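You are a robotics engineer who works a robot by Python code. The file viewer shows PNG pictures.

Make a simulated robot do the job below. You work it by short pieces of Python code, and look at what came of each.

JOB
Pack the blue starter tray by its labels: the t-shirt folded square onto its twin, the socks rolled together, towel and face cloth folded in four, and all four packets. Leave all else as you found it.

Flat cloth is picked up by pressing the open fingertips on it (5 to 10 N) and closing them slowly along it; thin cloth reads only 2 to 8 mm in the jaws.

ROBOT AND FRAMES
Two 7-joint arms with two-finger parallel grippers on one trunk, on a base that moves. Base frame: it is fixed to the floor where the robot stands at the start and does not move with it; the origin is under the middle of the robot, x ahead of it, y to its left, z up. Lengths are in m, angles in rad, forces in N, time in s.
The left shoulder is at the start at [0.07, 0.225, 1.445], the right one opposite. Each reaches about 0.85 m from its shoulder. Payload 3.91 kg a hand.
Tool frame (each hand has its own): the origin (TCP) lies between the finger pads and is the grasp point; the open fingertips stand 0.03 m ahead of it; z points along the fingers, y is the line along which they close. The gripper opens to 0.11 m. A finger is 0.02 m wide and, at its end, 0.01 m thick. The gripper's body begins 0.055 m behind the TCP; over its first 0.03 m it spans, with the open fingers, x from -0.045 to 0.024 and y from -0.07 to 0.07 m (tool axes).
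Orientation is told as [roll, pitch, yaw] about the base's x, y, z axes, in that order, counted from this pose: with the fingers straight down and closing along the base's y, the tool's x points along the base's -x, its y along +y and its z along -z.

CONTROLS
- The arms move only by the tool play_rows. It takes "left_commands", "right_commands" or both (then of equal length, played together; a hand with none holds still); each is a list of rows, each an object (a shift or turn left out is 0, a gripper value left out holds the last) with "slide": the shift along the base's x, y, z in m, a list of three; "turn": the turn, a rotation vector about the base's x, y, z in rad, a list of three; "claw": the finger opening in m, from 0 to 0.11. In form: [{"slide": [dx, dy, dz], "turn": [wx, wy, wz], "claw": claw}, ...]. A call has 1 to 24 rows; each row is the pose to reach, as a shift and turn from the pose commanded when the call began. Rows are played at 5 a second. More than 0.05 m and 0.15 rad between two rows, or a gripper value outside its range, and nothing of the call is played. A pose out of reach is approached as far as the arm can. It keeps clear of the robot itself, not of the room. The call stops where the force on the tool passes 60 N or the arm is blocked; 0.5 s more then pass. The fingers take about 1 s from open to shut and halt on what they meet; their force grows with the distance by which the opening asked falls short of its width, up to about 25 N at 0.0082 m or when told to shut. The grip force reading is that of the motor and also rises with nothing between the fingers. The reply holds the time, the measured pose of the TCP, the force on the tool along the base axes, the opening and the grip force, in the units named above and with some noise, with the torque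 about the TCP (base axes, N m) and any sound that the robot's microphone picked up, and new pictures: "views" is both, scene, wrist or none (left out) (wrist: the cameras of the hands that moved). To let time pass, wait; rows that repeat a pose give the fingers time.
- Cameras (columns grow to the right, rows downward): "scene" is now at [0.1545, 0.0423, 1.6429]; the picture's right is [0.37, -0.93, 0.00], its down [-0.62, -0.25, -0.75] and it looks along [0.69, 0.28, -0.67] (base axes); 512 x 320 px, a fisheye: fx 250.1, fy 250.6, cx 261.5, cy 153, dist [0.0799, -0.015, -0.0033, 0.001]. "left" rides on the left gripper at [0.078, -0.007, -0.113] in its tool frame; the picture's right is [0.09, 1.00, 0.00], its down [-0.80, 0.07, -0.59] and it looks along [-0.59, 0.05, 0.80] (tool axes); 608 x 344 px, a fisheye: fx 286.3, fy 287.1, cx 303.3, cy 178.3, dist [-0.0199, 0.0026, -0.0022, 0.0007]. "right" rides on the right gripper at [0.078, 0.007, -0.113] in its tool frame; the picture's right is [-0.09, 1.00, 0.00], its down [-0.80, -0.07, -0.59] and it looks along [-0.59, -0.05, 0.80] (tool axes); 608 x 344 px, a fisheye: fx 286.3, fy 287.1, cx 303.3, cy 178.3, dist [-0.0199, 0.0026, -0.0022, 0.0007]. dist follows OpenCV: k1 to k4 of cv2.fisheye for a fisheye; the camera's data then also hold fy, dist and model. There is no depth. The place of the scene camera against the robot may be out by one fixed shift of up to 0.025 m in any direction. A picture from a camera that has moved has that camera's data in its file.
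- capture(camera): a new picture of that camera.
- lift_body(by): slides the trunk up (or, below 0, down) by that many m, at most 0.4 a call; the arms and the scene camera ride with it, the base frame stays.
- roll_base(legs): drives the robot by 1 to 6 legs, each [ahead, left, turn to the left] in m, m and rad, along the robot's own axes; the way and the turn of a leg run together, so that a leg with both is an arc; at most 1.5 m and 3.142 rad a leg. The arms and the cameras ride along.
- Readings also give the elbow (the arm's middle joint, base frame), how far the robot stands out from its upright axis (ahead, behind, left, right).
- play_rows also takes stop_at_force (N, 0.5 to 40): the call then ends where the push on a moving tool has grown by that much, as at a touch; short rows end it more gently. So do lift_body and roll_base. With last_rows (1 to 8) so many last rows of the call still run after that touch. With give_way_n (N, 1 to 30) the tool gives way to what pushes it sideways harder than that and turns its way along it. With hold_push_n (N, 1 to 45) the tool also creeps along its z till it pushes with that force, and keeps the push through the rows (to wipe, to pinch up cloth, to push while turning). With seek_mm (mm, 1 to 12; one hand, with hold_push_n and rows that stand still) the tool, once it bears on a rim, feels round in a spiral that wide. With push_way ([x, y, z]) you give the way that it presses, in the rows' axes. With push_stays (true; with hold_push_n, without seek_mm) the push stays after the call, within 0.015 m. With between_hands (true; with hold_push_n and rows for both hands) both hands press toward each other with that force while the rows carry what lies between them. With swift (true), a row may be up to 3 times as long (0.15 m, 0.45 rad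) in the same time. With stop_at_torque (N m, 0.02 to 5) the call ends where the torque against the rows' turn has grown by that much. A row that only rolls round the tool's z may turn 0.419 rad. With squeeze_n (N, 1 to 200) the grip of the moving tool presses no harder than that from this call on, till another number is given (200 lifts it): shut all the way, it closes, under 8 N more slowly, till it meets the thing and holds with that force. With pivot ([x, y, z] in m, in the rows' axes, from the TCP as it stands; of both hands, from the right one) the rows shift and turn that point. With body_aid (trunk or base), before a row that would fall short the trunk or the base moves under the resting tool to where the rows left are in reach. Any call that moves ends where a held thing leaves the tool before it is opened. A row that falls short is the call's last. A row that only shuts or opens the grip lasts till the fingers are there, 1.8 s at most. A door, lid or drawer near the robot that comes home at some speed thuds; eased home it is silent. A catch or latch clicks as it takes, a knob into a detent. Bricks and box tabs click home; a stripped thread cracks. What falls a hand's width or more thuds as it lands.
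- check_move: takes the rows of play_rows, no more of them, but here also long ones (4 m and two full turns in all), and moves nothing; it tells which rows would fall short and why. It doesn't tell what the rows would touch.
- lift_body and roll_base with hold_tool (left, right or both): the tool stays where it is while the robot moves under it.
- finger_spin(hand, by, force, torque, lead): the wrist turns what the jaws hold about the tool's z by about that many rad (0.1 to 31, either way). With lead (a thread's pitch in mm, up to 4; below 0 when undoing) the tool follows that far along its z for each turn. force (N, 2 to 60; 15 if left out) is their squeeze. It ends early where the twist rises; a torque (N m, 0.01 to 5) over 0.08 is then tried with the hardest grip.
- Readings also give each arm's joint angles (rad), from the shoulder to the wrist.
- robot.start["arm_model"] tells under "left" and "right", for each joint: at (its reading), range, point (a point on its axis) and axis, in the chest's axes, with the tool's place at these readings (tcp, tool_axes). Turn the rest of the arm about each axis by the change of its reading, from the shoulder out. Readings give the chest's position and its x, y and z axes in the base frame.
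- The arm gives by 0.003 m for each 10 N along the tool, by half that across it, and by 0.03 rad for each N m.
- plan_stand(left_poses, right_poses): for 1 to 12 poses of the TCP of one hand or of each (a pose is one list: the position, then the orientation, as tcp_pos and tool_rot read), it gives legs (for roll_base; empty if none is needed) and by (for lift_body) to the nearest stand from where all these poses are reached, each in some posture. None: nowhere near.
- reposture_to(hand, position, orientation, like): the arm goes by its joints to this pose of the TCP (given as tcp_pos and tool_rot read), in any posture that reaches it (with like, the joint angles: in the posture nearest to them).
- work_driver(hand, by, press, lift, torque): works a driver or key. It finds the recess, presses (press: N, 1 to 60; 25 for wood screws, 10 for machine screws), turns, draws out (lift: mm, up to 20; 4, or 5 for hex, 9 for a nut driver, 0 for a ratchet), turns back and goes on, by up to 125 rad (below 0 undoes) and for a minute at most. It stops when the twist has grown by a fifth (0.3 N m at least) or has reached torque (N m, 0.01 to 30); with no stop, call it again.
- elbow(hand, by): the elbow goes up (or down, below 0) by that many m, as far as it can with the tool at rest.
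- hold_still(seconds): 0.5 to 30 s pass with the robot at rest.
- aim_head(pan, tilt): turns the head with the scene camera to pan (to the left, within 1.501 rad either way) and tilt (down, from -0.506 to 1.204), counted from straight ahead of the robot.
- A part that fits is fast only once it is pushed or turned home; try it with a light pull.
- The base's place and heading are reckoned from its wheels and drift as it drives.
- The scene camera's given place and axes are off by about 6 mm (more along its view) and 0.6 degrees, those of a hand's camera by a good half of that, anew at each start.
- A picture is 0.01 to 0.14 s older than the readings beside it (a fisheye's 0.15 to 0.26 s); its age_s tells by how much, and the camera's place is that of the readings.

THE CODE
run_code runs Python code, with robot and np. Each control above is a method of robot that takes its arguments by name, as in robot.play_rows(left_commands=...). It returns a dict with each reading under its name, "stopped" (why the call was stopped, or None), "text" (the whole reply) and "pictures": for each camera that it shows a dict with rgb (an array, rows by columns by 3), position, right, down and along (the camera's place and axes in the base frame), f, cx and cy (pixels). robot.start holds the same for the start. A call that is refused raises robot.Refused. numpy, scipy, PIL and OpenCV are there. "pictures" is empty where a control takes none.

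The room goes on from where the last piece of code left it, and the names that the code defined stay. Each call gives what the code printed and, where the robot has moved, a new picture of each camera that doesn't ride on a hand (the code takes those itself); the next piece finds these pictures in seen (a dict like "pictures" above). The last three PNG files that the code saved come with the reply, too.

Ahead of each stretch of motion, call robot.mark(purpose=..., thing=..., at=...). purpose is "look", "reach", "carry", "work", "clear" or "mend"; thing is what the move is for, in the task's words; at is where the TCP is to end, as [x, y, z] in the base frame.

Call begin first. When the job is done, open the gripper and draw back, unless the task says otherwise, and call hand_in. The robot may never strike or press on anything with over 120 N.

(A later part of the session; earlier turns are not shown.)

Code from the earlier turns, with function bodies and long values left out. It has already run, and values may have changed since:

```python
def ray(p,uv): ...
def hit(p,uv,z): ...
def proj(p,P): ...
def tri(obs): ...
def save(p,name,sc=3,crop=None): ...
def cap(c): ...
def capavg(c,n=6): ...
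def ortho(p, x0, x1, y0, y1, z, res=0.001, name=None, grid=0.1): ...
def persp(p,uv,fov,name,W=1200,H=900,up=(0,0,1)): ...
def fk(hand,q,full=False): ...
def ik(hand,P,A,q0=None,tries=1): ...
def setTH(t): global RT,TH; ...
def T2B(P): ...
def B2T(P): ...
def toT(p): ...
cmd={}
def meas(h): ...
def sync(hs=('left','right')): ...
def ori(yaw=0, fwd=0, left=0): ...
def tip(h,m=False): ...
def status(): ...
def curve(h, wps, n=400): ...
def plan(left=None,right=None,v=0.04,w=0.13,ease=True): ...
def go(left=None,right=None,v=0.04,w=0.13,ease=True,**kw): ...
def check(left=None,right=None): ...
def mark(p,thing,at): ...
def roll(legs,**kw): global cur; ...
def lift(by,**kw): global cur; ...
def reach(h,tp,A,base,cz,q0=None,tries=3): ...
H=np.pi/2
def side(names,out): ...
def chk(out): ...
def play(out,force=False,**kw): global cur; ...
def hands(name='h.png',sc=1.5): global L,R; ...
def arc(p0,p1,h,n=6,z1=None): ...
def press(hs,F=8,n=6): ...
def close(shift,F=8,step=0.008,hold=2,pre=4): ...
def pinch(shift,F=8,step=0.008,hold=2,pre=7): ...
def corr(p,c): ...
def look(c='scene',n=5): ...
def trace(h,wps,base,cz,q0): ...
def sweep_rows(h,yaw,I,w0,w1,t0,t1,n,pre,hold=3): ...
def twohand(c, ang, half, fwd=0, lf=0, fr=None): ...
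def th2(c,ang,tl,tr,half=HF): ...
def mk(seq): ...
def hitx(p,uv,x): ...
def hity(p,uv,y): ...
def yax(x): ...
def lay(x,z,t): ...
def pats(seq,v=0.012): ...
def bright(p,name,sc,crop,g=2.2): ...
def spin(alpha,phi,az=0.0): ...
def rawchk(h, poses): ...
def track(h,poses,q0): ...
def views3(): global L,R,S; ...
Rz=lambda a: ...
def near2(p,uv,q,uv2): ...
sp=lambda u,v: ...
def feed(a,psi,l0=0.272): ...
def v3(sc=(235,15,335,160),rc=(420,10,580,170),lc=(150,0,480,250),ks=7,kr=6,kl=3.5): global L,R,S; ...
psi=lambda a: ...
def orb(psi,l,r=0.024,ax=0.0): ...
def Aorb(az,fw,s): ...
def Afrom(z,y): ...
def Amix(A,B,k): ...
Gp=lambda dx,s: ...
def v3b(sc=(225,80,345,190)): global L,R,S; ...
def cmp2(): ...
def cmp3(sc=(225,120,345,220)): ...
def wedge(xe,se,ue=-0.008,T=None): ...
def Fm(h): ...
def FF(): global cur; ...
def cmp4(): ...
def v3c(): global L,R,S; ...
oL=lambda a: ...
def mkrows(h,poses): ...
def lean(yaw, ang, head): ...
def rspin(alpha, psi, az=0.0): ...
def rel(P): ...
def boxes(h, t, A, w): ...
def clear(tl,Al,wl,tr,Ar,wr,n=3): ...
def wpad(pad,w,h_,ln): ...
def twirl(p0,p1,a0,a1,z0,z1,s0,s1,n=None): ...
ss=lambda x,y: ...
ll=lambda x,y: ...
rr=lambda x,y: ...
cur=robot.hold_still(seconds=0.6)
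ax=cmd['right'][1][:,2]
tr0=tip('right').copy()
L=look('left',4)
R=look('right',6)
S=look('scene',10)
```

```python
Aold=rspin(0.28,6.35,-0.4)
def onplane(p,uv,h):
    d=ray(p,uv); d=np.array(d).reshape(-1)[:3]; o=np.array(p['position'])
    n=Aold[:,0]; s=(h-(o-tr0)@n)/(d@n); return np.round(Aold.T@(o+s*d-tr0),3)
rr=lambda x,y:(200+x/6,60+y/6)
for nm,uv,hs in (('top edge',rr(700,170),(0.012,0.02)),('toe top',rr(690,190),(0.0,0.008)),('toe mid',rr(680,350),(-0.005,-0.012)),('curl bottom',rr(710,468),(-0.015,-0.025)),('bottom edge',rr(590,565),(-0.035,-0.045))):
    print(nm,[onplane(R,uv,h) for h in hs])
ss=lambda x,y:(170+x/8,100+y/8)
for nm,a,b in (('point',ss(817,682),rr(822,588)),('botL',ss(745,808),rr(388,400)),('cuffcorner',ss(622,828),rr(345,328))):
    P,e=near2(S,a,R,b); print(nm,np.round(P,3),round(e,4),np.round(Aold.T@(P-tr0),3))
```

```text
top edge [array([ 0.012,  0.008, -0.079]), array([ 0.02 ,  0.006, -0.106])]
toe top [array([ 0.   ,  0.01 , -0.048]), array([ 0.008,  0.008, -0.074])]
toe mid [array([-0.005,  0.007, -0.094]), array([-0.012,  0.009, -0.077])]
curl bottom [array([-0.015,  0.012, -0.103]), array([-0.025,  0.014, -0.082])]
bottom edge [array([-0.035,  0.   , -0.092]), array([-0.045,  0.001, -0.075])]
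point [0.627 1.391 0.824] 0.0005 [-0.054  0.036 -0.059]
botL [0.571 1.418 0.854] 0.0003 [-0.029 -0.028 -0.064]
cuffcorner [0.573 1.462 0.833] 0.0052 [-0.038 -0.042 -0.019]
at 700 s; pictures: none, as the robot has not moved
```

```python
Ap=rspin(0.25,6.2,-0.4)
P=lambda z: tr0+Aold@np.array([-0.019,0.008,z])
print(P(-0.085),P(-0.036))
mark('mend','socks',P(-0.036))
go(right=[(P(-0.10),Ap,0.0),(P(-0.075),Ap,0.0)],v=0.02)
R1=look('right',3)
go(right=[(P(-0.036),Ap,None),(P(-0.037),Ap,None),(P(-0.075),Ap,None),(P(-0.125)+[0,0,0.01],rspin(0.25,6.1,-0.4),0.06)],v=0.012)
status()
R=look('right',6); S=look('scene',10)
bright(R1,'l.png',5,(190,20,430,220),3.0);bright(R,'r.png',6,(200,30,420,200),3.0); bright(S,'s.png',8,(170,100,330,240),2.4)
```

```text
[0.5973 1.3872 0.8668] [0.6156 1.4306 0.8532]
left tip [0.6293 1.4843 0.8298] z [-0.08 -0.18 -0.98] y [ 0.92 -0.39 -0.  ] w 0.0121 gf 8.0 F [-1.8  2.2 -0.8] elb [0.58 1.78 1.25] q [ 1.26  0.53 -1.95  1.69 -0.92 -0.17  0.7 ]
right tip [0.5823 1.3519 0.8878] z [ 0.38  0.89 -0.25] y [ 0.92 -0.35  0.18] w 0.0597 gf 0.1 F [-1.4  0.5  0.6] elb [0.21 1.13 1.07] q [-0.46  0.21  0.15  1.7  -1.24  0.1   2.74]
base [0.252 1.421] -0.004 chest z 1.3429 t 704.3 stopped None
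EXTRA ["right joints allow a turn about the tool's z of: [0.349, -6.283]"]
at 704 s; pictures: scene, l.png, r.png, s.png
```

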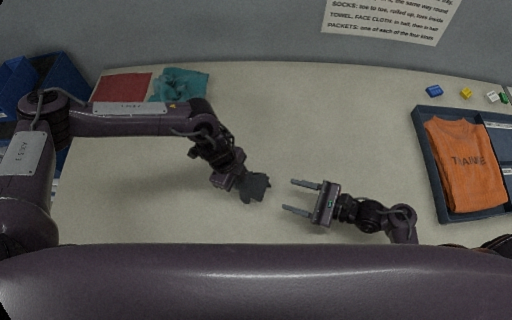

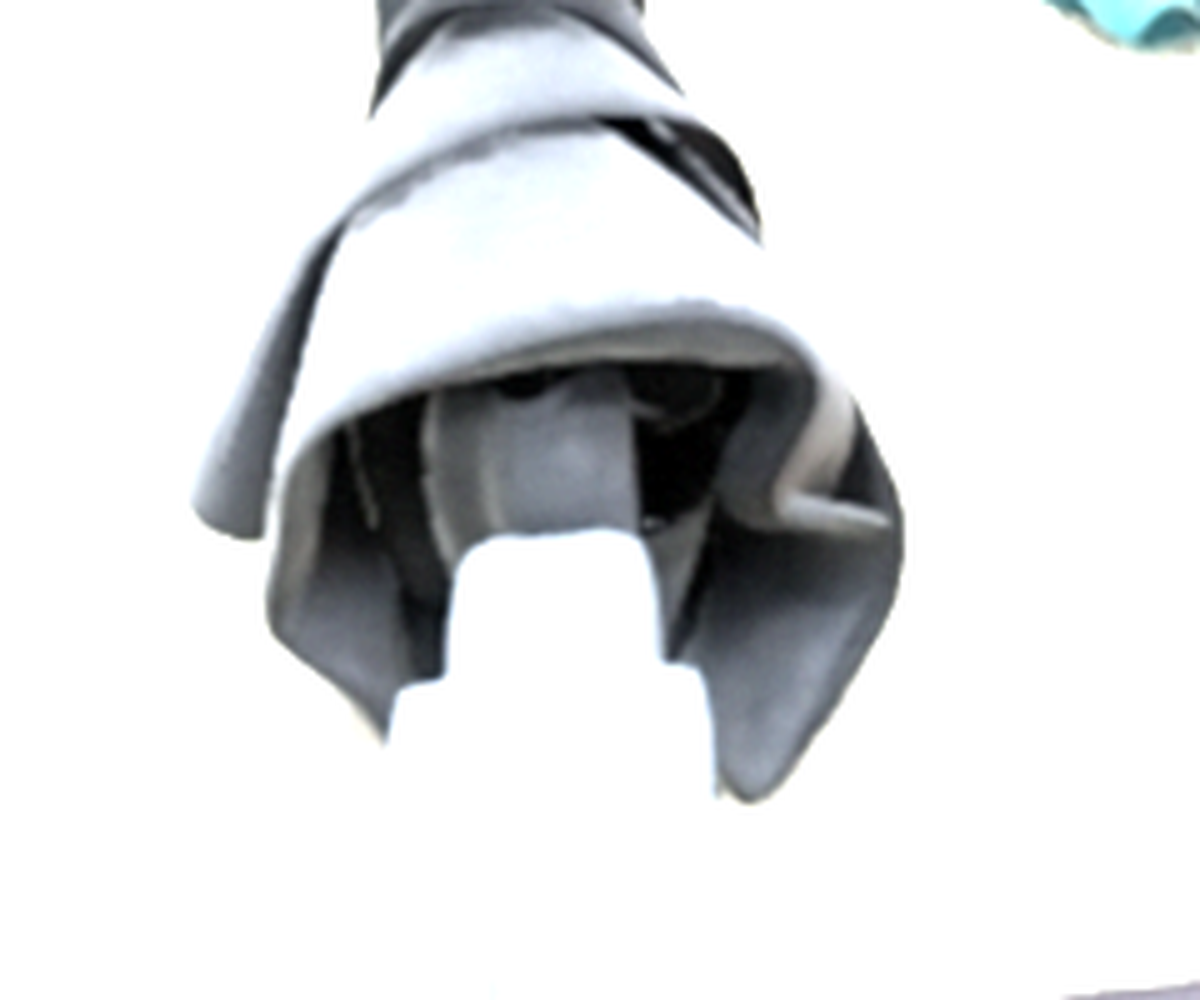

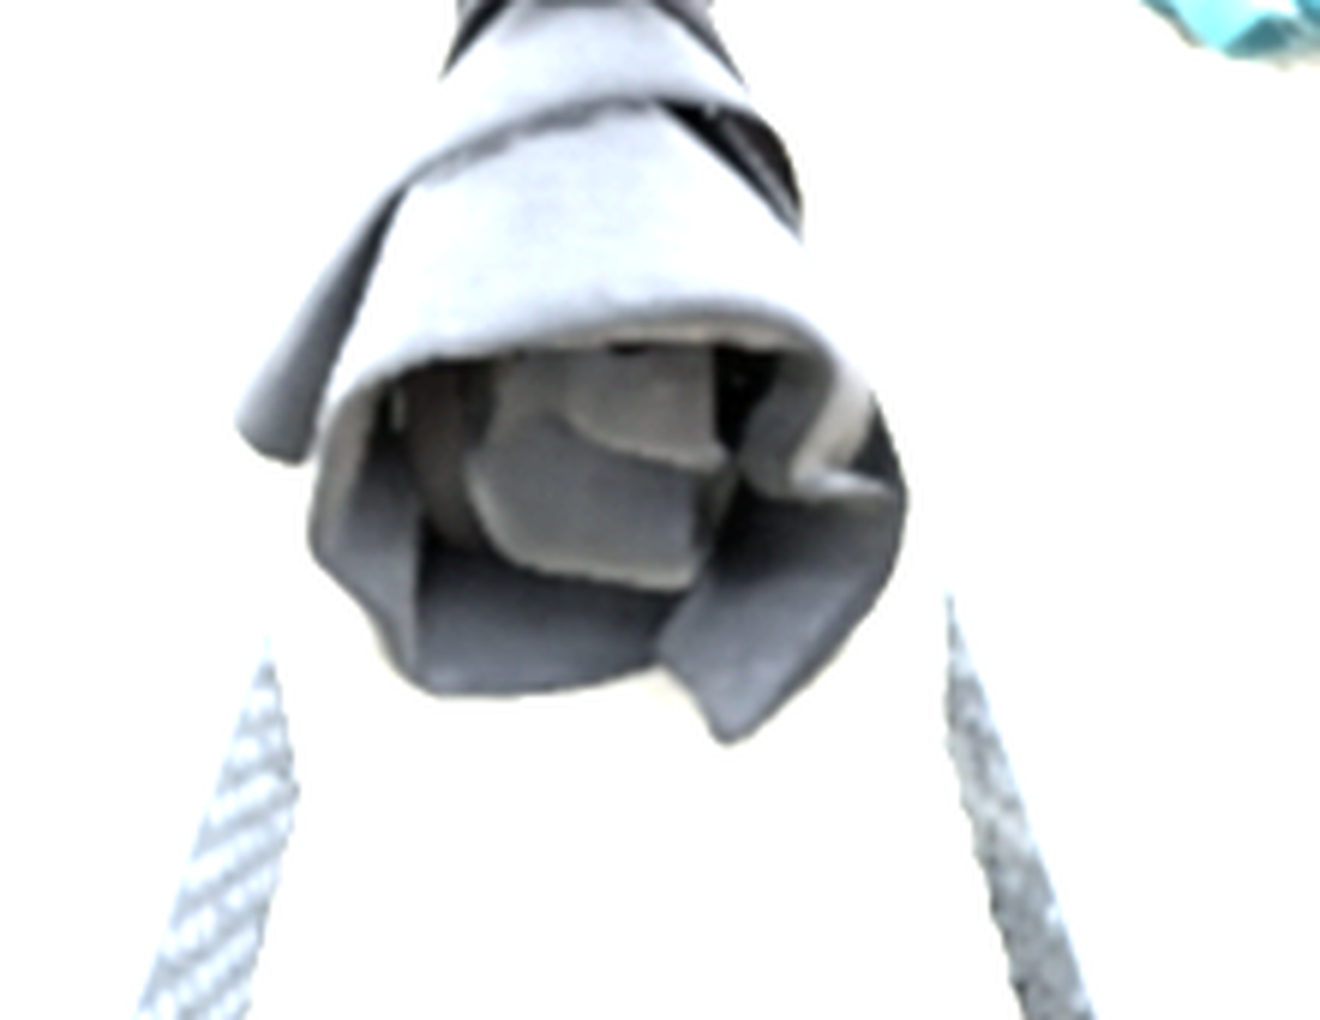

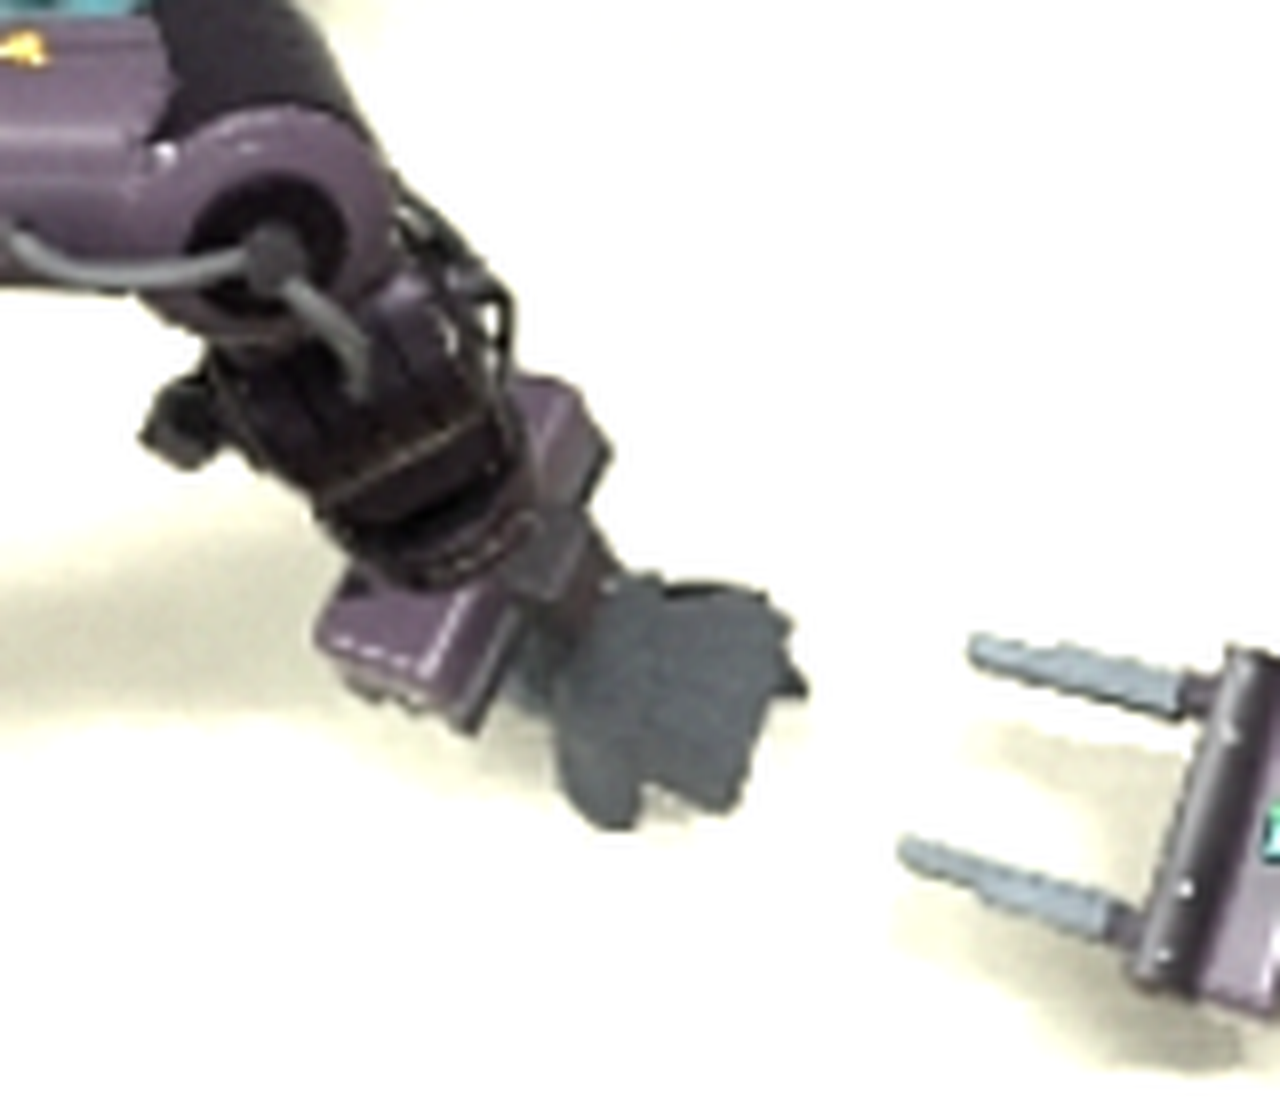

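```python
Al0=cmd['left'][1].copy()
wl=[(tip('left')+[0,0,0.03],None,None),((0.62,1.49,0.92),None,None),((0.62,1.48,0.98),ori(-H-0.25,0.1,-0.22),None),((0.62,1.48,1.0),ori(-H-0.1,0.2,-0.22),None)]
wr=[((0.58,1.31,0.92),rspin(0.35,5.6,-0.35),None),((0.59,1.26,0.97),rspin(0.6,4.8,-0.25),None),((0.60,1.22,1.01),rspin(0.85,4.0,-0.1),None),((0.61,1.20,1.04),rspin(1.1,np.pi,0),None)]
p=plan(left=wl,right=wr,v=0.04,w=0.14); print(len(p['left']),chk(p))
mark('carry','socks',(0.59,0.48,0.84))
play(p)
status()
S=look('scene',10); L=look('left',4); R=look('right',4)
bright(S,'s.png',8,(170,90,330,230),2.4); bright(L,'l.png',2,(0,0,608,344),2.0); bright(R,'r.png',2,(0,0,608,344),1.3)
```

```text
25 right hand would fall short: row 23 (row 23: joint 5, 7 at its end (1 is at the shoulder); short by 0.004 m and 3.386 rad; another posture of the arm reaches the last pose; with body_aid the robot looks for a place from which the rows are in reach)
Traceback (most recent call last):
  File "code217", line 7, in <module>
    play(p)
    ~~~~^^^
  File "code15", line 14, in play
    if 'every row is in reach' not in t: raise RuntimeError(t)
                                         ^^^^^^^^^^^^^^^^^^^^^
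RuntimeError: right hand would fall short: row 23 (row 23: joint 5, 7 at its end (1 is at the shoulder); short by 0.004 m and 3.386 rad; another posture of the arm reaches the last pose; with body_aid the robot looks for a place from which the rows are in reach)
at 704 s; pictures: scene
```

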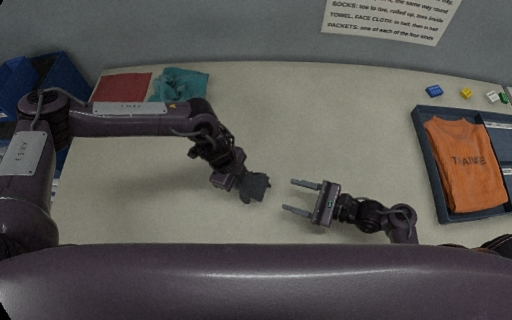

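```python
import inspect
status()
```

```text
left tip [0.6293 1.4843 0.8298] z [-0.08 -0.18 -0.98] y [ 0.92 -0.39 -0.  ] w 0.0121 gf 8.0 F [-1.8  2.2 -0.8] elb [0.58 1.78 1.25] q [ 1.26  0.53 -1.95  1.69 -0.92 -0.17  0.7 ]
right tip [0.5823 1.3519 0.8878] z [ 0.38  0.89 -0.25] y [ 0.92 -0.35  0.18] w 0.0597 gf 0.1 F [-1.4  0.5  0.6] elb [0.21 1.13 1.07] q [-0.46  0.21  0.15  1.7  -1.24  0.1   2.74]
base [0.252 1.421] -0.004 chest z 1.3429 t 704.3 stopped None
EXTRA ["right joints allow a turn about the tool's z of: [0.349, -6.283]"]
at 704 s; pictures: none, as the robot has not moved
```

```python
p=look('scene'); save(p,'s.png',2)
pl=look('left'); bright(pl,'l.png',1.5,None,1.3)
base=(0.252,1.421,-0.004); cz=1.3429
poses=[((0.582,1.352,0.888),rspin(0.25,6.1,-0.4)),((0.575,1.33,0.91),rspin(0.35,5.6,-0.35)),((0.58,1.29,0.95),rspin(0.6,4.8,-0.25)),((0.595,1.24,1.0),rspin(0.85,4.0,-0.1)),((0.61,1.20,1.04),rspin(1.1,np.pi,0))]
for r in track('right',poses,cur['right_joint angles']): print(np.round(r[0],2),round(r[1],4),np.round(r[2],2))
```

```text
[-0.46  0.21  0.15  1.69 -1.24  0.09  2.75] 0.0 [0.21 1.13 1.07]
[-0.49  0.33  0.16  1.85 -1.24  0.06  2.4 ] 0.0 [0.2  1.09 1.08]
[-0.43  0.59  0.17  2.06 -1.3  -0.05  1.93] 0.0 [0.23 1.03 1.11]
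[-0.16  0.94  0.08  2.14 -1.44  0.03  1.41] 0.0 [0.31 0.95 1.17]
[ 0.4   1.27 -0.39  2.17 -1.44  0.14  0.72] 0.0 [0.37 0.91 1.26]
at 704 s; pictures: s.png, l.png
```

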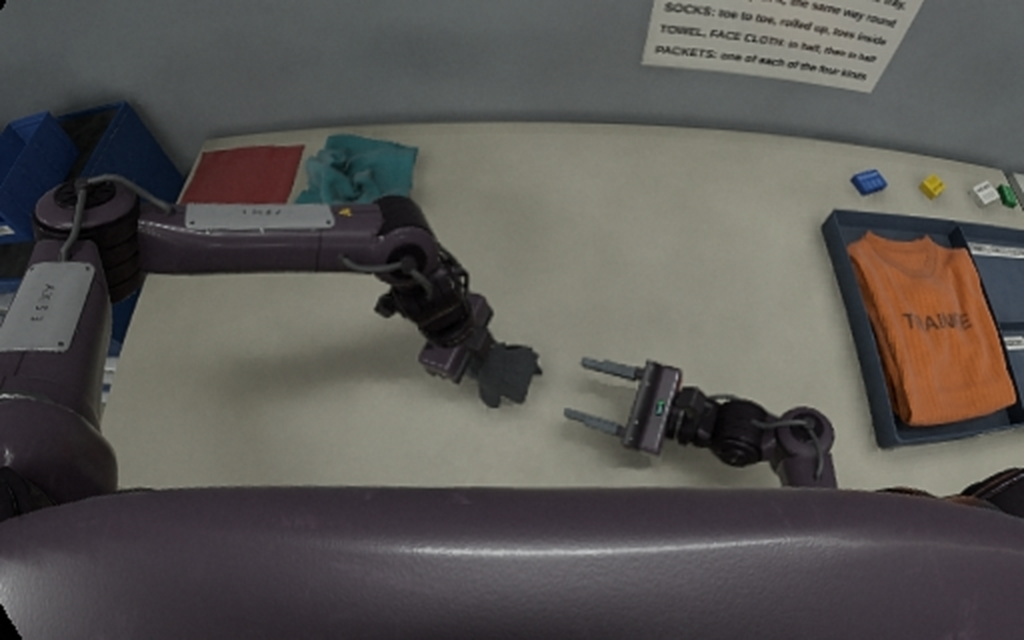

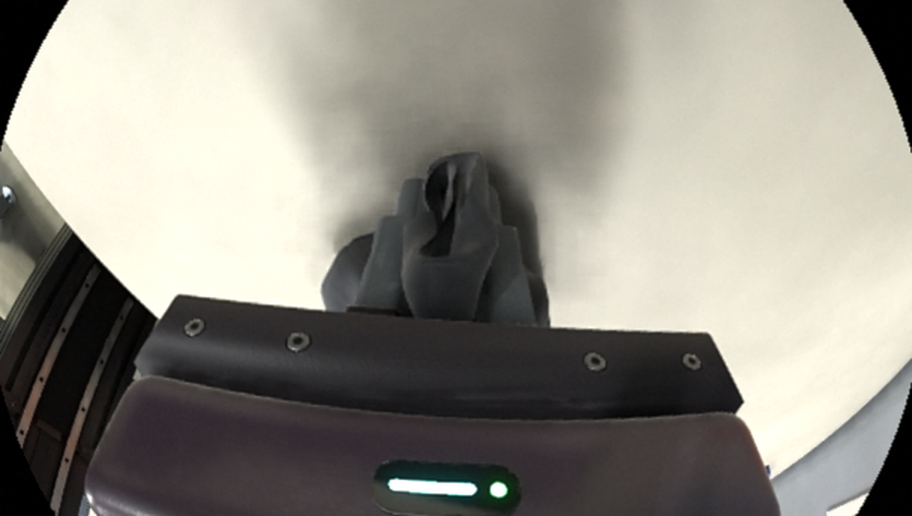

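```python
mark('carry','socks',(0.62,1.48,1.0))
AL0=cmd['left'][1]
go(left=[((0.627,1.486,0.86),None),((0.622,1.488,0.92),None)],
   right=[((0.575,1.33,0.91),rspin(0.35,5.6,-0.35)),((0.58,1.29,0.95),rspin(0.6,4.8,-0.25))],ease=False)
go(left=[((0.62,1.485,0.96),ori(-H-0.25,0.1,-0.2)),((0.62,1.48,1.0),ori(-H-0.1,0.2,-0.22))],
   right=[((0.595,1.24,1.0),rspin(0.85,4.0,-0.1)),((0.61,1.20,1.04),rspin(1.1,np.pi,0))],ease=False)
status()
p=look('scene'); bright(p,'s.png',4,(150,80,400,260),1.8)
pr=look('right'); bright(pr,'r.png',1.5,None,1.3)
```

```text
left tip [0.6184 1.4799 0.9976] z [ 0.2  -0.22 -0.95] y [ 0.97 -0.08  0.22] w 0.0121 gf 8.2 F [ 0.2  1.6 -1. ] elb [0.56 1.83 1.33] q [ 1.52  0.72 -1.76  2.27 -1.18 -0.37  1.37]
right tip [0.6096 1.2008 1.0399] z [-0.    0.45 -0.89] y [-1. -0.  0.] w 0.0597 gf 0.1 F [-2.3 -1.8  0.4] elb [0.37 0.9  1.29] q [ 0.56  1.37 -0.61  2.2  -1.32  0.19  0.74]
base [0.252 1.421] -0.004 chest z 1.3422 t 711.3 stopped None
EXTRA ["left joints allow a turn about the tool's z of: [4.538, -1.571]", "right joints allow a turn about the tool's z of: [2.269, -3.665]"]
at 712 s; pictures: scene, s.png, r.png
```

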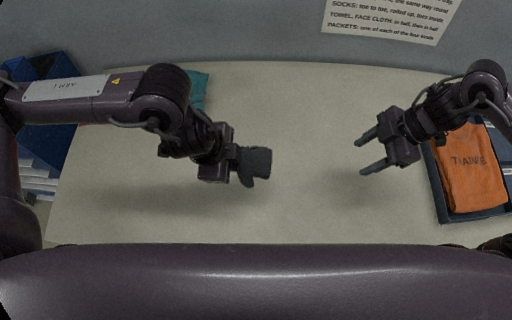

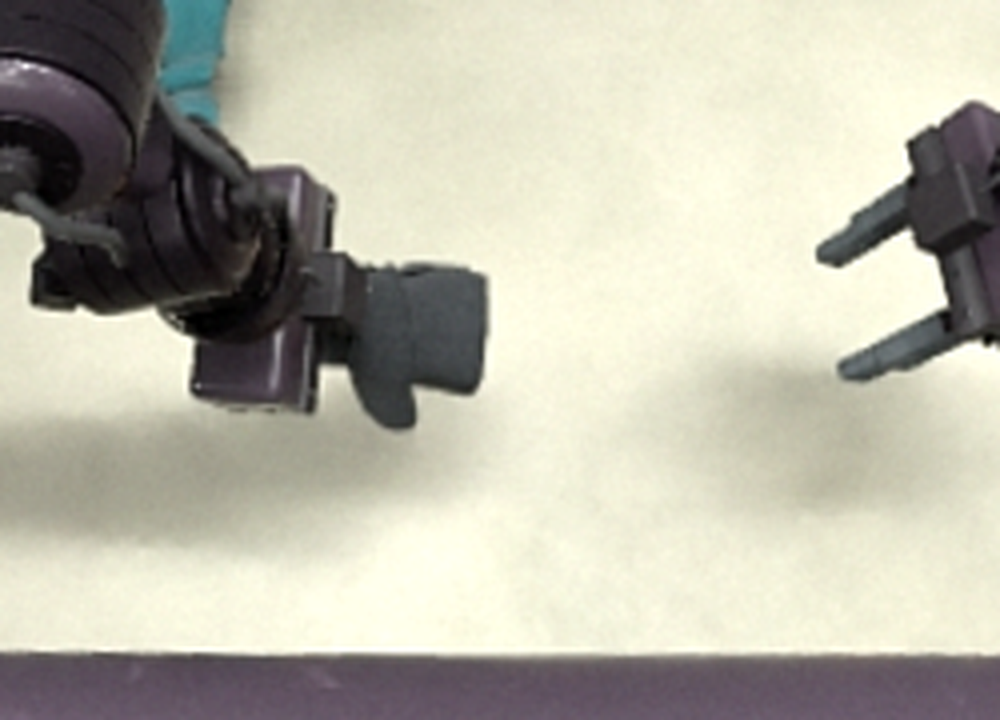

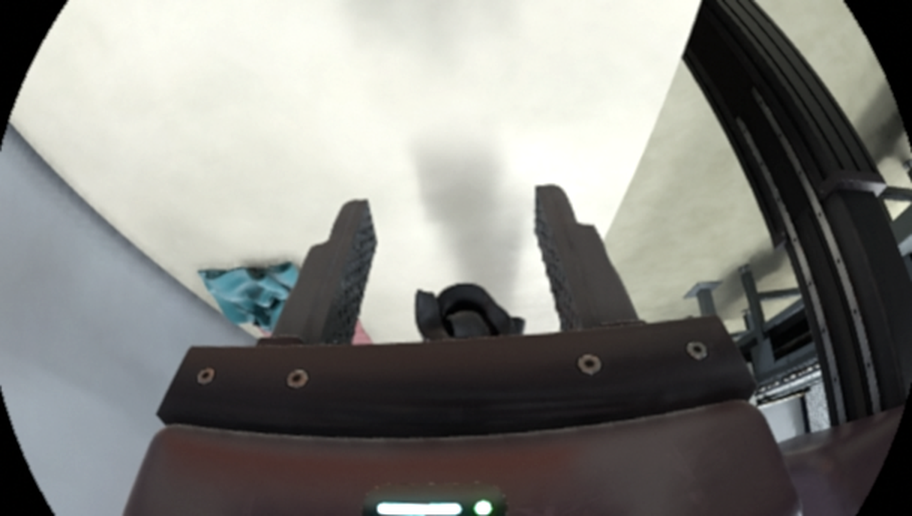

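```python
pr=look('right',8); bright(pr,'r.png',8,(255,170,375,240),2.5)
p=look('scene',8); bright(p,'s.png',10,(215,125,295,200),2.4)
print(cmd['left'][1])
```

```text
[[ 0.1196  0.9731  0.1971]
 [ 0.9733 -0.0757 -0.2168]
 [-0.196   0.2177 -0.9561]]
at 712 s; pictures: r.png, s.png
```

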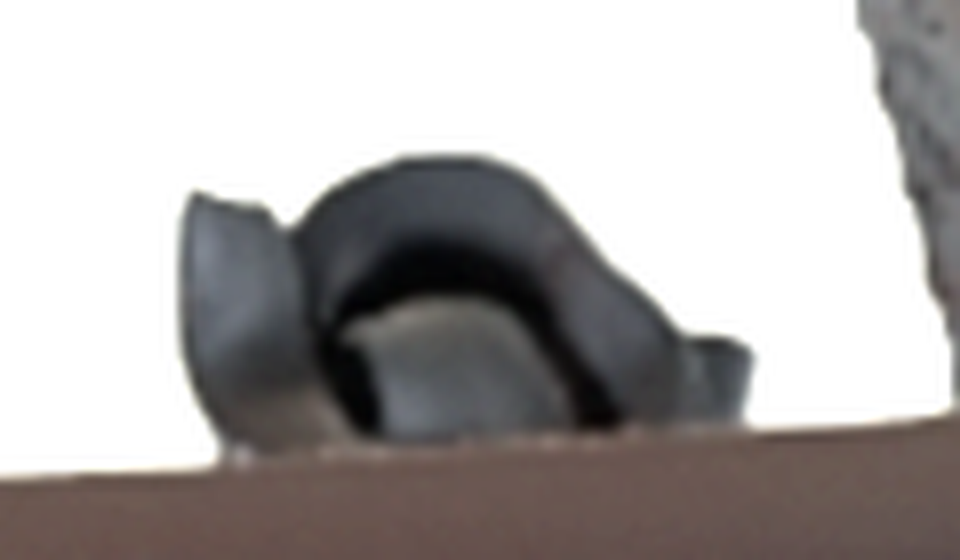

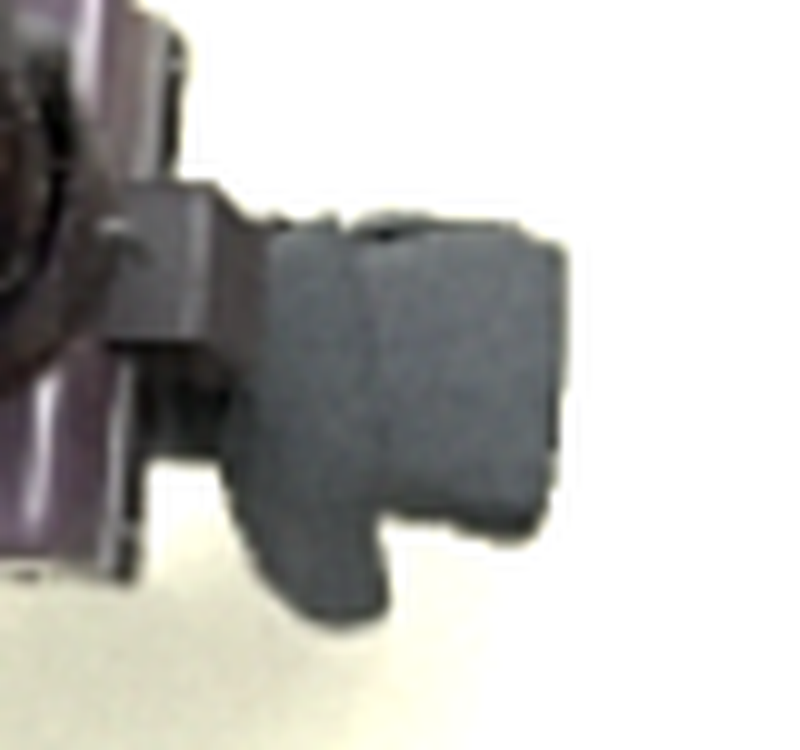

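```python
base=(0.17,0.58,0.0)
for yw,f,l in [(-H,0.4,-0.2),(-H-0.1,0.4,-0.2),(-H-0.1,0.2,-0.2)]:
    print(reach('left',(0.6,0.48,0.835),ori(yw,f,l),base,cz,cur['left_joint angles'],1))
mark('carry','socks',(0.54,0.64,1.0))
roll([[-0.08,-0.84,0.0]])
status()
p=look('scene'); save(p,'s.png',2)
ortho(p,0.4,1.15,0.1,0.95,0.875,0.001,'o.png')
```

```text
(np.float64(0.0), array([ 1.14,  0.1 , -1.91,  1.48, -0.79, -0.72,  1.18]), array([0.51, 0.81, 1.21]))
(np.float64(0.0), array([ 1.02,  0.15, -1.76,  1.48, -0.8 , -0.81,  0.92]), array([0.49, 0.83, 1.18]))
(np.float64(0.0), array([ 1.18,  0.08, -1.86,  1.38, -0.91, -0.44,  1.09]), array([0.51, 0.81, 1.22]))
left tip [0.5318 0.6351 0.9969] z [ 0.19 -0.22 -0.96] y [ 0.97 -0.1   0.22] w 0.0121 gf 7.9 F [-1.5  2.1  2. ] elb [0.48 0.98 1.33] q [ 1.52  0.72 -1.77  2.26 -1.18 -0.37  1.37]
right tip [0.5185 0.3561 1.0398] z [ 0.01  0.45 -0.89] y [-1.    0.01  0.  ] w 0.0597 gf 0.1 F [-2.1 -0.2  0.7] elb [0.27 0.06 1.29] q [ 0.56  1.37 -0.61  2.2  -1.33  0.19  0.74]
base [0.166 0.584] -0.026 chest z 1.3422 t 717.1 stopped None
at 718 s; pictures: scene, s.png, o.png
```

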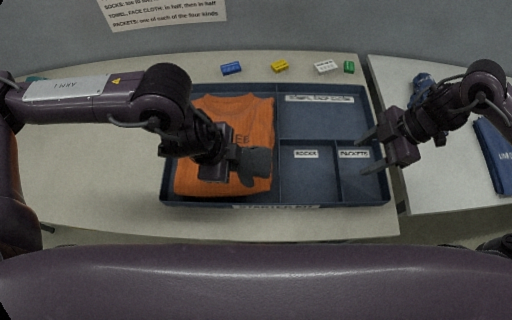

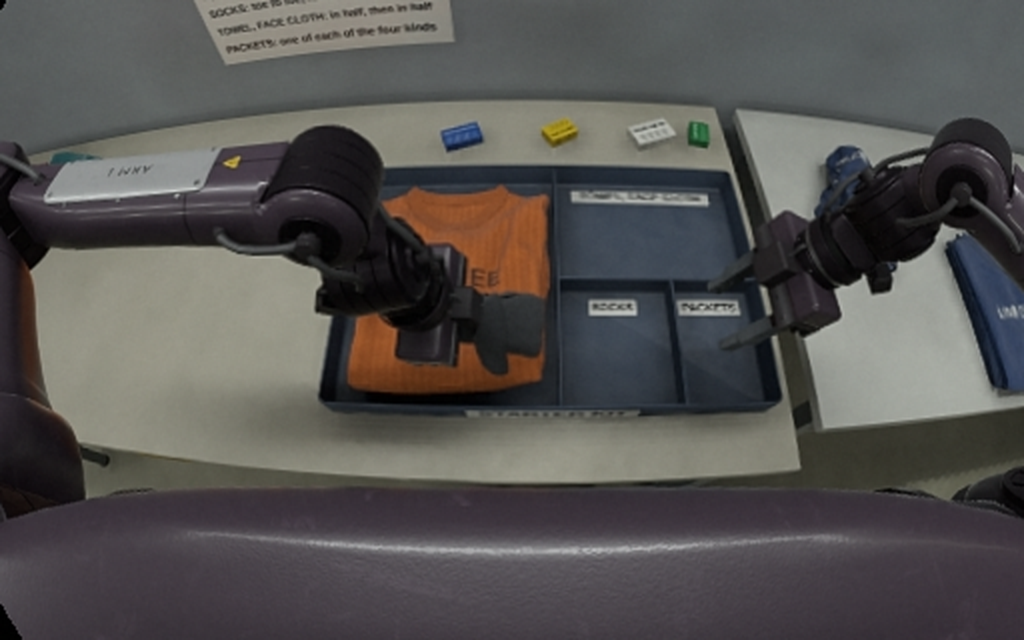

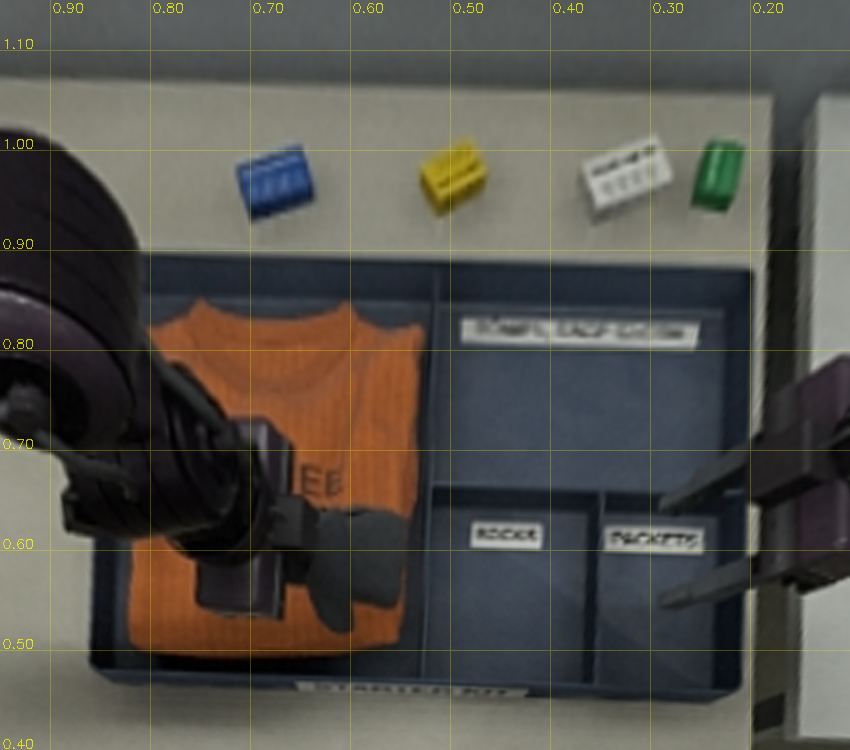

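```python
base=(0.166,0.584,-0.026)
print(reach('right',(0.56,0.22,1.0),rspin(0.95,np.pi,0),base,cz,cur['right_joint angles'],1))
print(clear((0.58,0.47,0.93),ori(-H-0.05,0.3,-0.2),0.012,(0.56,0.22,1.0),rspin(0.95,np.pi,0),0.06))
mark('carry','socks',(0.585,0.468,0.836))
go(left=[((0.56,0.55,0.98),None),((0.58,0.47,0.92),ori(-H-0.08,0.3,-0.2))],
   right=[((0.54,0.27,1.025),None),((0.56,0.22,1.0),rspin(0.95,np.pi,0))])
status()
p=look('scene',8); bright(p,'s.png',6,(230,110,390,220),2.0)
pr=look('right',8); bright(pr,'r.png',4,(200,100,420,240),2.0)
ortho(p,0.42,0.72,0.25,0.65,0.875,0.0005,'o.png',0.05)
```

```text
(np.float64(0.0), array([ 0.56,  1.37, -0.69,  1.59, -1.38,  0.44,  0.11]), array([0.27, 0.06, 1.29]))
[(0.215, 'Lbody', 'Rf1'), (0.215, 'Lbody', 'Rf2'), (0.235, 'Lwrist', 'Rf1')]
left tip [0.5793 0.4692 0.9204] z [ 0.29 -0.2  -0.94] y [ 0.95 -0.05  0.31] w 0.0117 gf 7.8 F [-2.9  2.   0.6] elb [0.53 0.81 1.28] q [ 1.36  0.09 -1.84  1.66 -1.08 -0.53  1.43]
right tip [0.5594 0.2194 1.0002] z [-0.    0.58 -0.81] y [-1. -0.  0.] w 0.0597 gf 0.1 F [-1.6  0.9  0.6] elb [0.27 0.06 1.29] q [ 0.52  1.39 -0.66  1.62 -1.37  0.45  0.12]
base [0.165 0.584] -0.026 chest z 1.3429 t 719.5 stopped None
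EXTRA ["left joints allow a turn about the tool's z of: [3.142, -4.538]", "right joints allow a turn about the tool's z of: [2.793, -3.142]"]
at 721 s; pictures: scene, s.png, r.png, o.png
```

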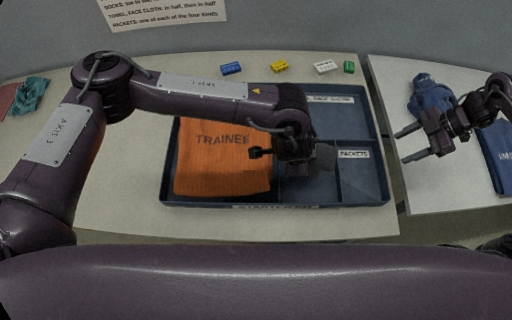

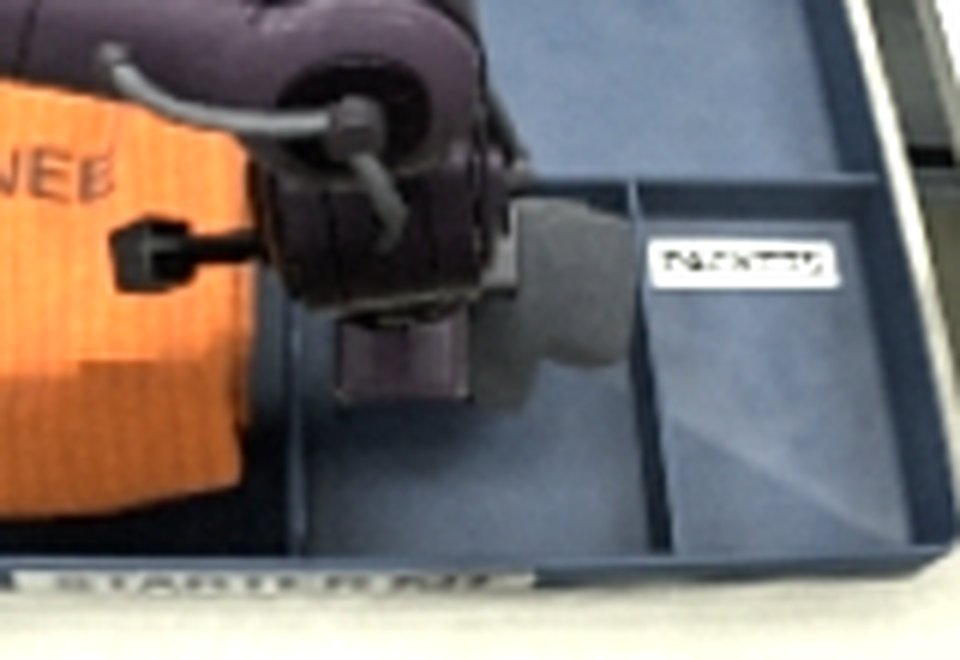

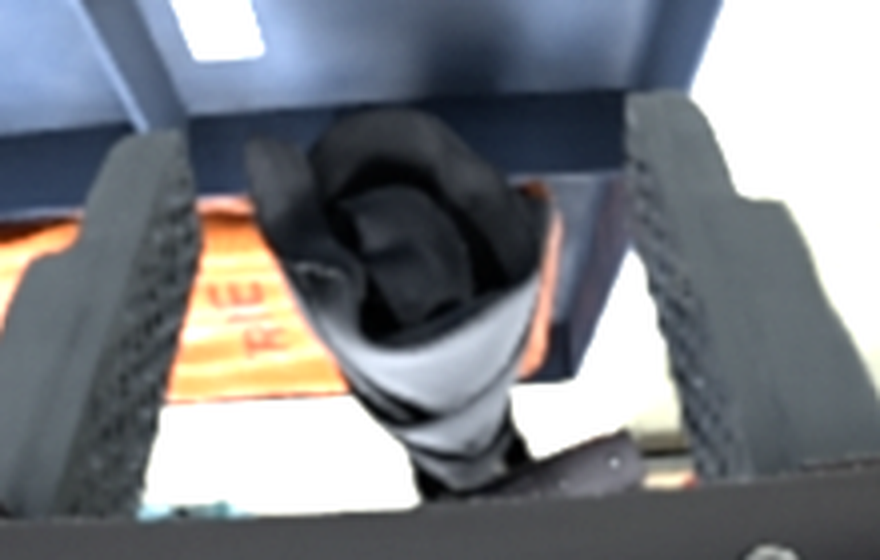

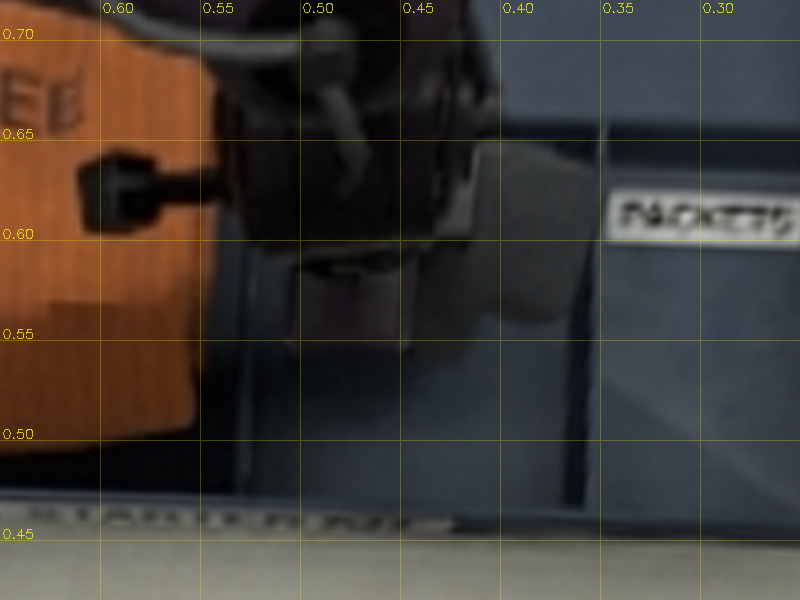

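```python
mark('carry','socks',(0.588,0.468,0.846))
AS=ori(-H-0.06,0.45,-0.17)
b=boxes('left',np.array((0.588,0.468,0.846)),AS,0.045)
for k in b: 
    i=b[k][:,2].argmin(); print(k,np.round(b[k][i],3))
go(left=[((0.586,0.468,0.875),AS),((0.588,0.468,0.846),AS)],v=0.025)
status()
p=look('scene',8); bright(p,'s.png',6,(230,110,390,220),2.0)
pr=look('right',8); bright(pr,'r.png',4,(200,80,420,240),2.0)
```

```text
f1 [0.609 0.477 0.855]
f2 [0.56  0.479 0.83 ]
body [0.491 0.507 0.887]
wrist [0.497 0.53  0.943]
cam [0.521 0.589 0.943]
left tip [0.5882 0.4676 0.846 ] z [ 0.43 -0.16 -0.89] y [ 0.9  -0.02  0.44] w 0.0117 gf 7.6 F [-0.5  1.3  0.6] elb [0.52 0.78 1.24] q [ 1.26 -0.01 -2.03  1.51 -0.86 -0.73  1.37]
right tip [0.5596 0.2187 0.9997] z [-0.    0.58 -0.81] y [-1. -0.  0.] w 0.0597 gf 0.1 F [-0.6  0.7  1.4] elb [0.27 0.06 1.29] q [ 0.52  1.39 -0.66  1.62 -1.37  0.45  0.12]
base [0.165 0.584] -0.026 chest z 1.3428 t 723.4 stopped None
EXTRA ["left joints allow a turn about the tool's z of: [1.571, -4.363]"]
at 724 s; pictures: scene, s.png, r.png
```

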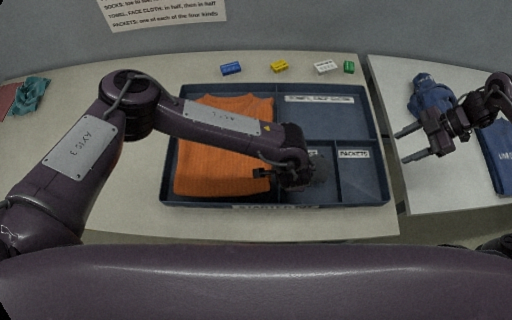

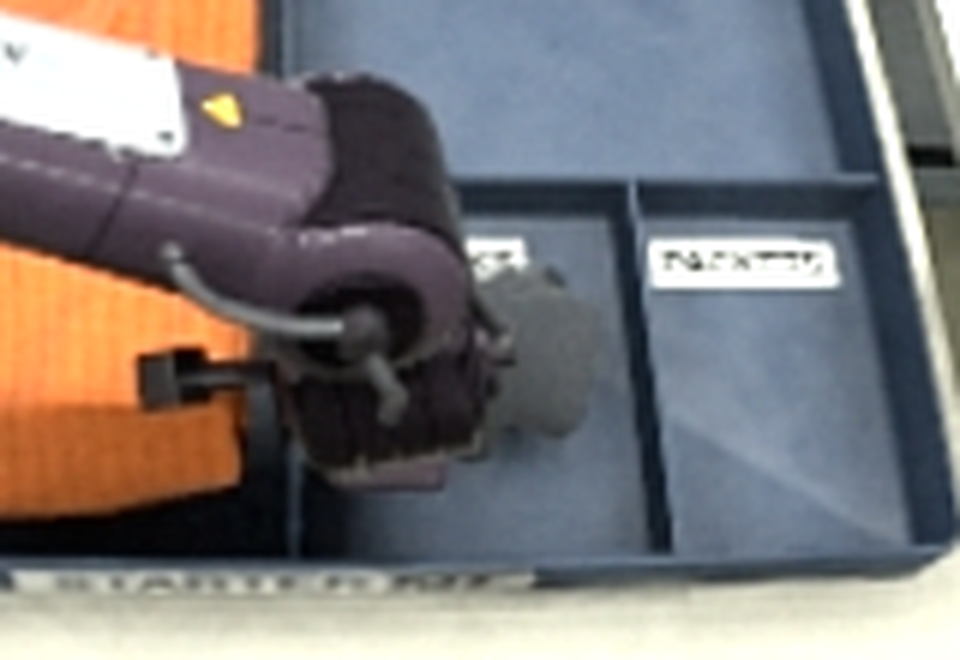

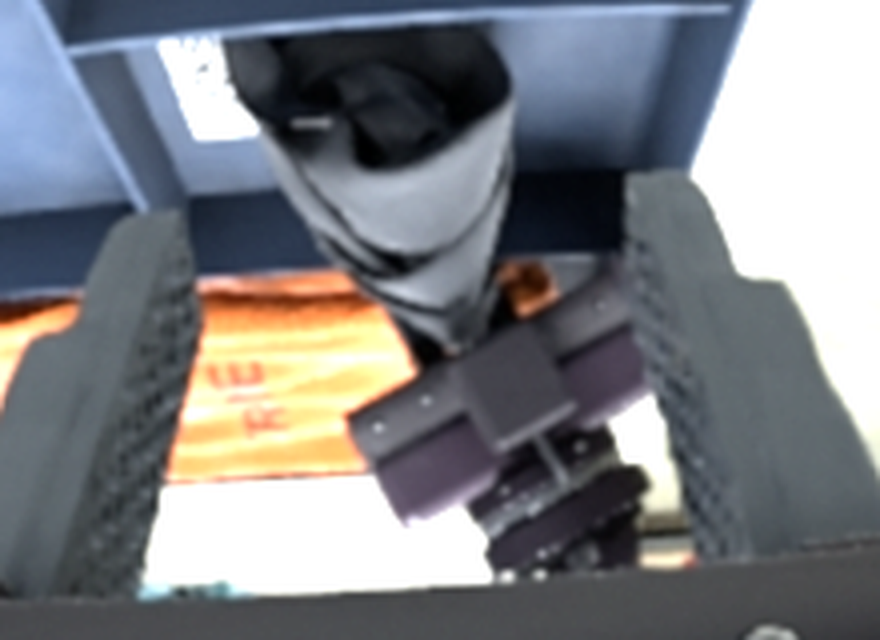

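```python
mark('clear','socks',(0.55,0.62,1.02))
go(left=[((0.588,0.468,0.846),None,0.028),((0.587,0.469,0.848),None,0.042),((0.586,0.47,0.85),None,0.042)],ease=False,squeeze_n=30)
pl=look('left',4); bright(pl,'l.png',2,(150,50,450,260),1.6)
go(left=[((0.572,0.485,0.885),None,0.05),((0.555,0.52,0.95),ori(-H-0.06,0.3,-0.2),0.05),((0.55,0.62,1.02),ori(-H,0.1,-0.25),0.05)])
status()
p=look('scene',8); bright(p,'s.png',6,(230,110,390,220),2.0)
pr=look('right',8); bright(pr,'r.png',4,(200,80,420,240),2.0)
```

```text
left tip [0.5499 0.619  1.0211] z [ 0.1  -0.25 -0.96] y [0.99 0.01 0.1 ] w 0.0499 gf 0.2 F [-2.   0.3  1.3] elb [0.49 0.98 1.33] q [ 1.53  0.7  -1.66  2.16 -1.23 -0.17  1.45]
right tip [0.5596 0.2184 0.9997] z [-0.    0.58 -0.81] y [-1. -0.  0.] w 0.0597 gf 0.1 F [-1.2  0.   1.6] elb [0.27 0.06 1.29] q [ 0.53  1.39 -0.66  1.61 -1.38  0.45  0.12]
base [0.165 0.584] -0.026 chest z 1.3417 t 727.9 stopped None
EXTRA ["left joints allow a turn about the tool's z of: [4.538, -1.571]"]
at 728 s; pictures: scene, l.png, s.png, r.png
```

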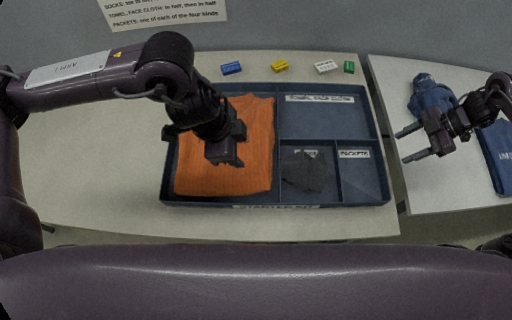

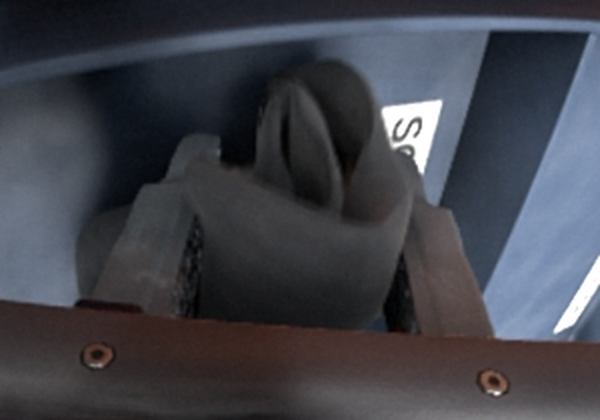

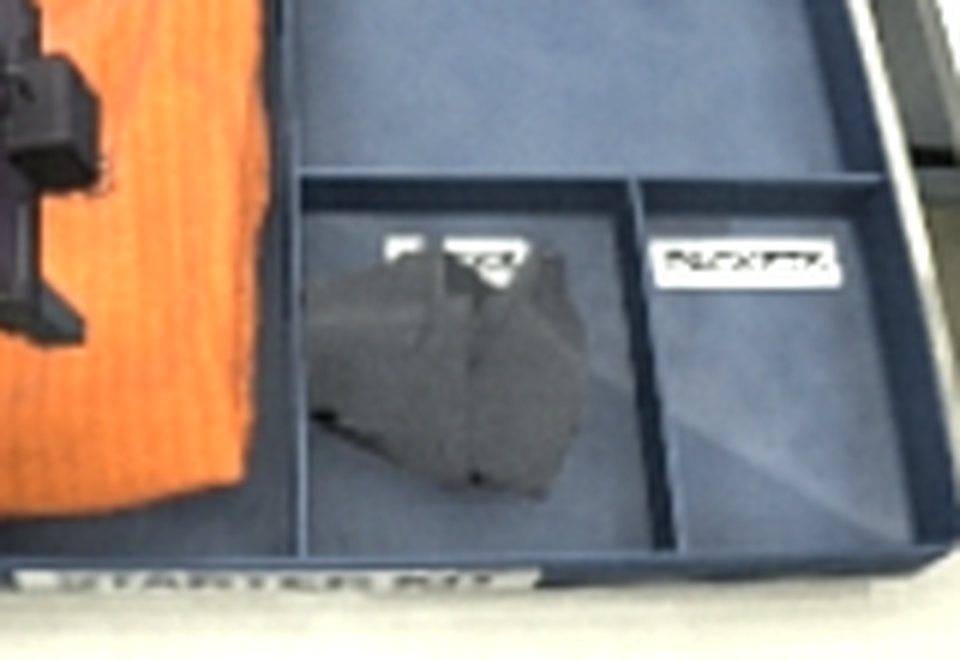

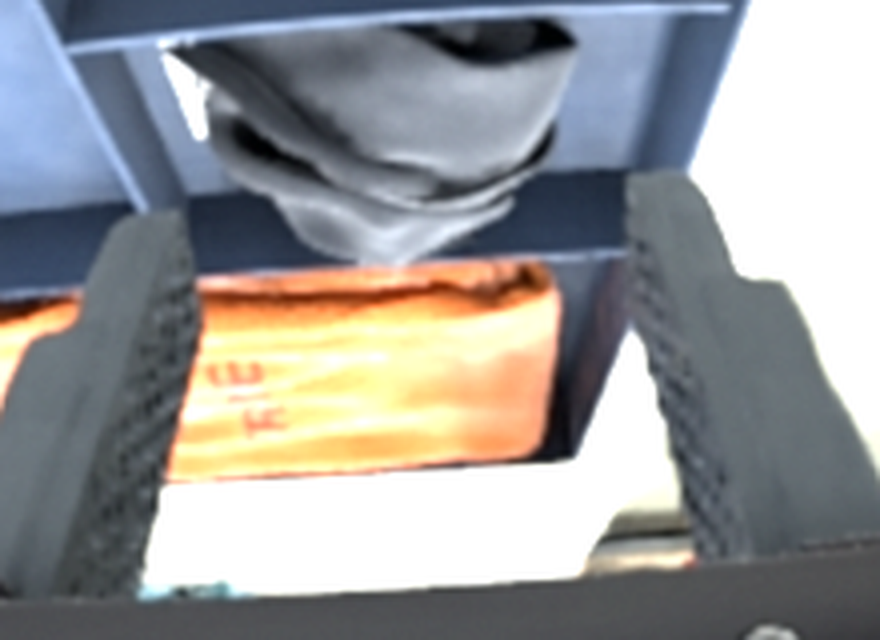

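```python
pl=look('left',8); bright(pl,'l.png',4,(200,120,420,260),2.0)
p=look('scene',12); 
q=dict(p); g=p['rgb'].astype(float); q['rgb']=np.clip((g-35)*5,0,255).astype(np.uint8)
ortho(q,0.45,0.68,0.33,0.56,0.86,0.00025,'o.png',0.05)
pr=look('right',12); bright(pr,'r.png',8,(230,70,370,160),1.8)
```

```text
at 728 s; pictures: l.png, o.png, r.png
```

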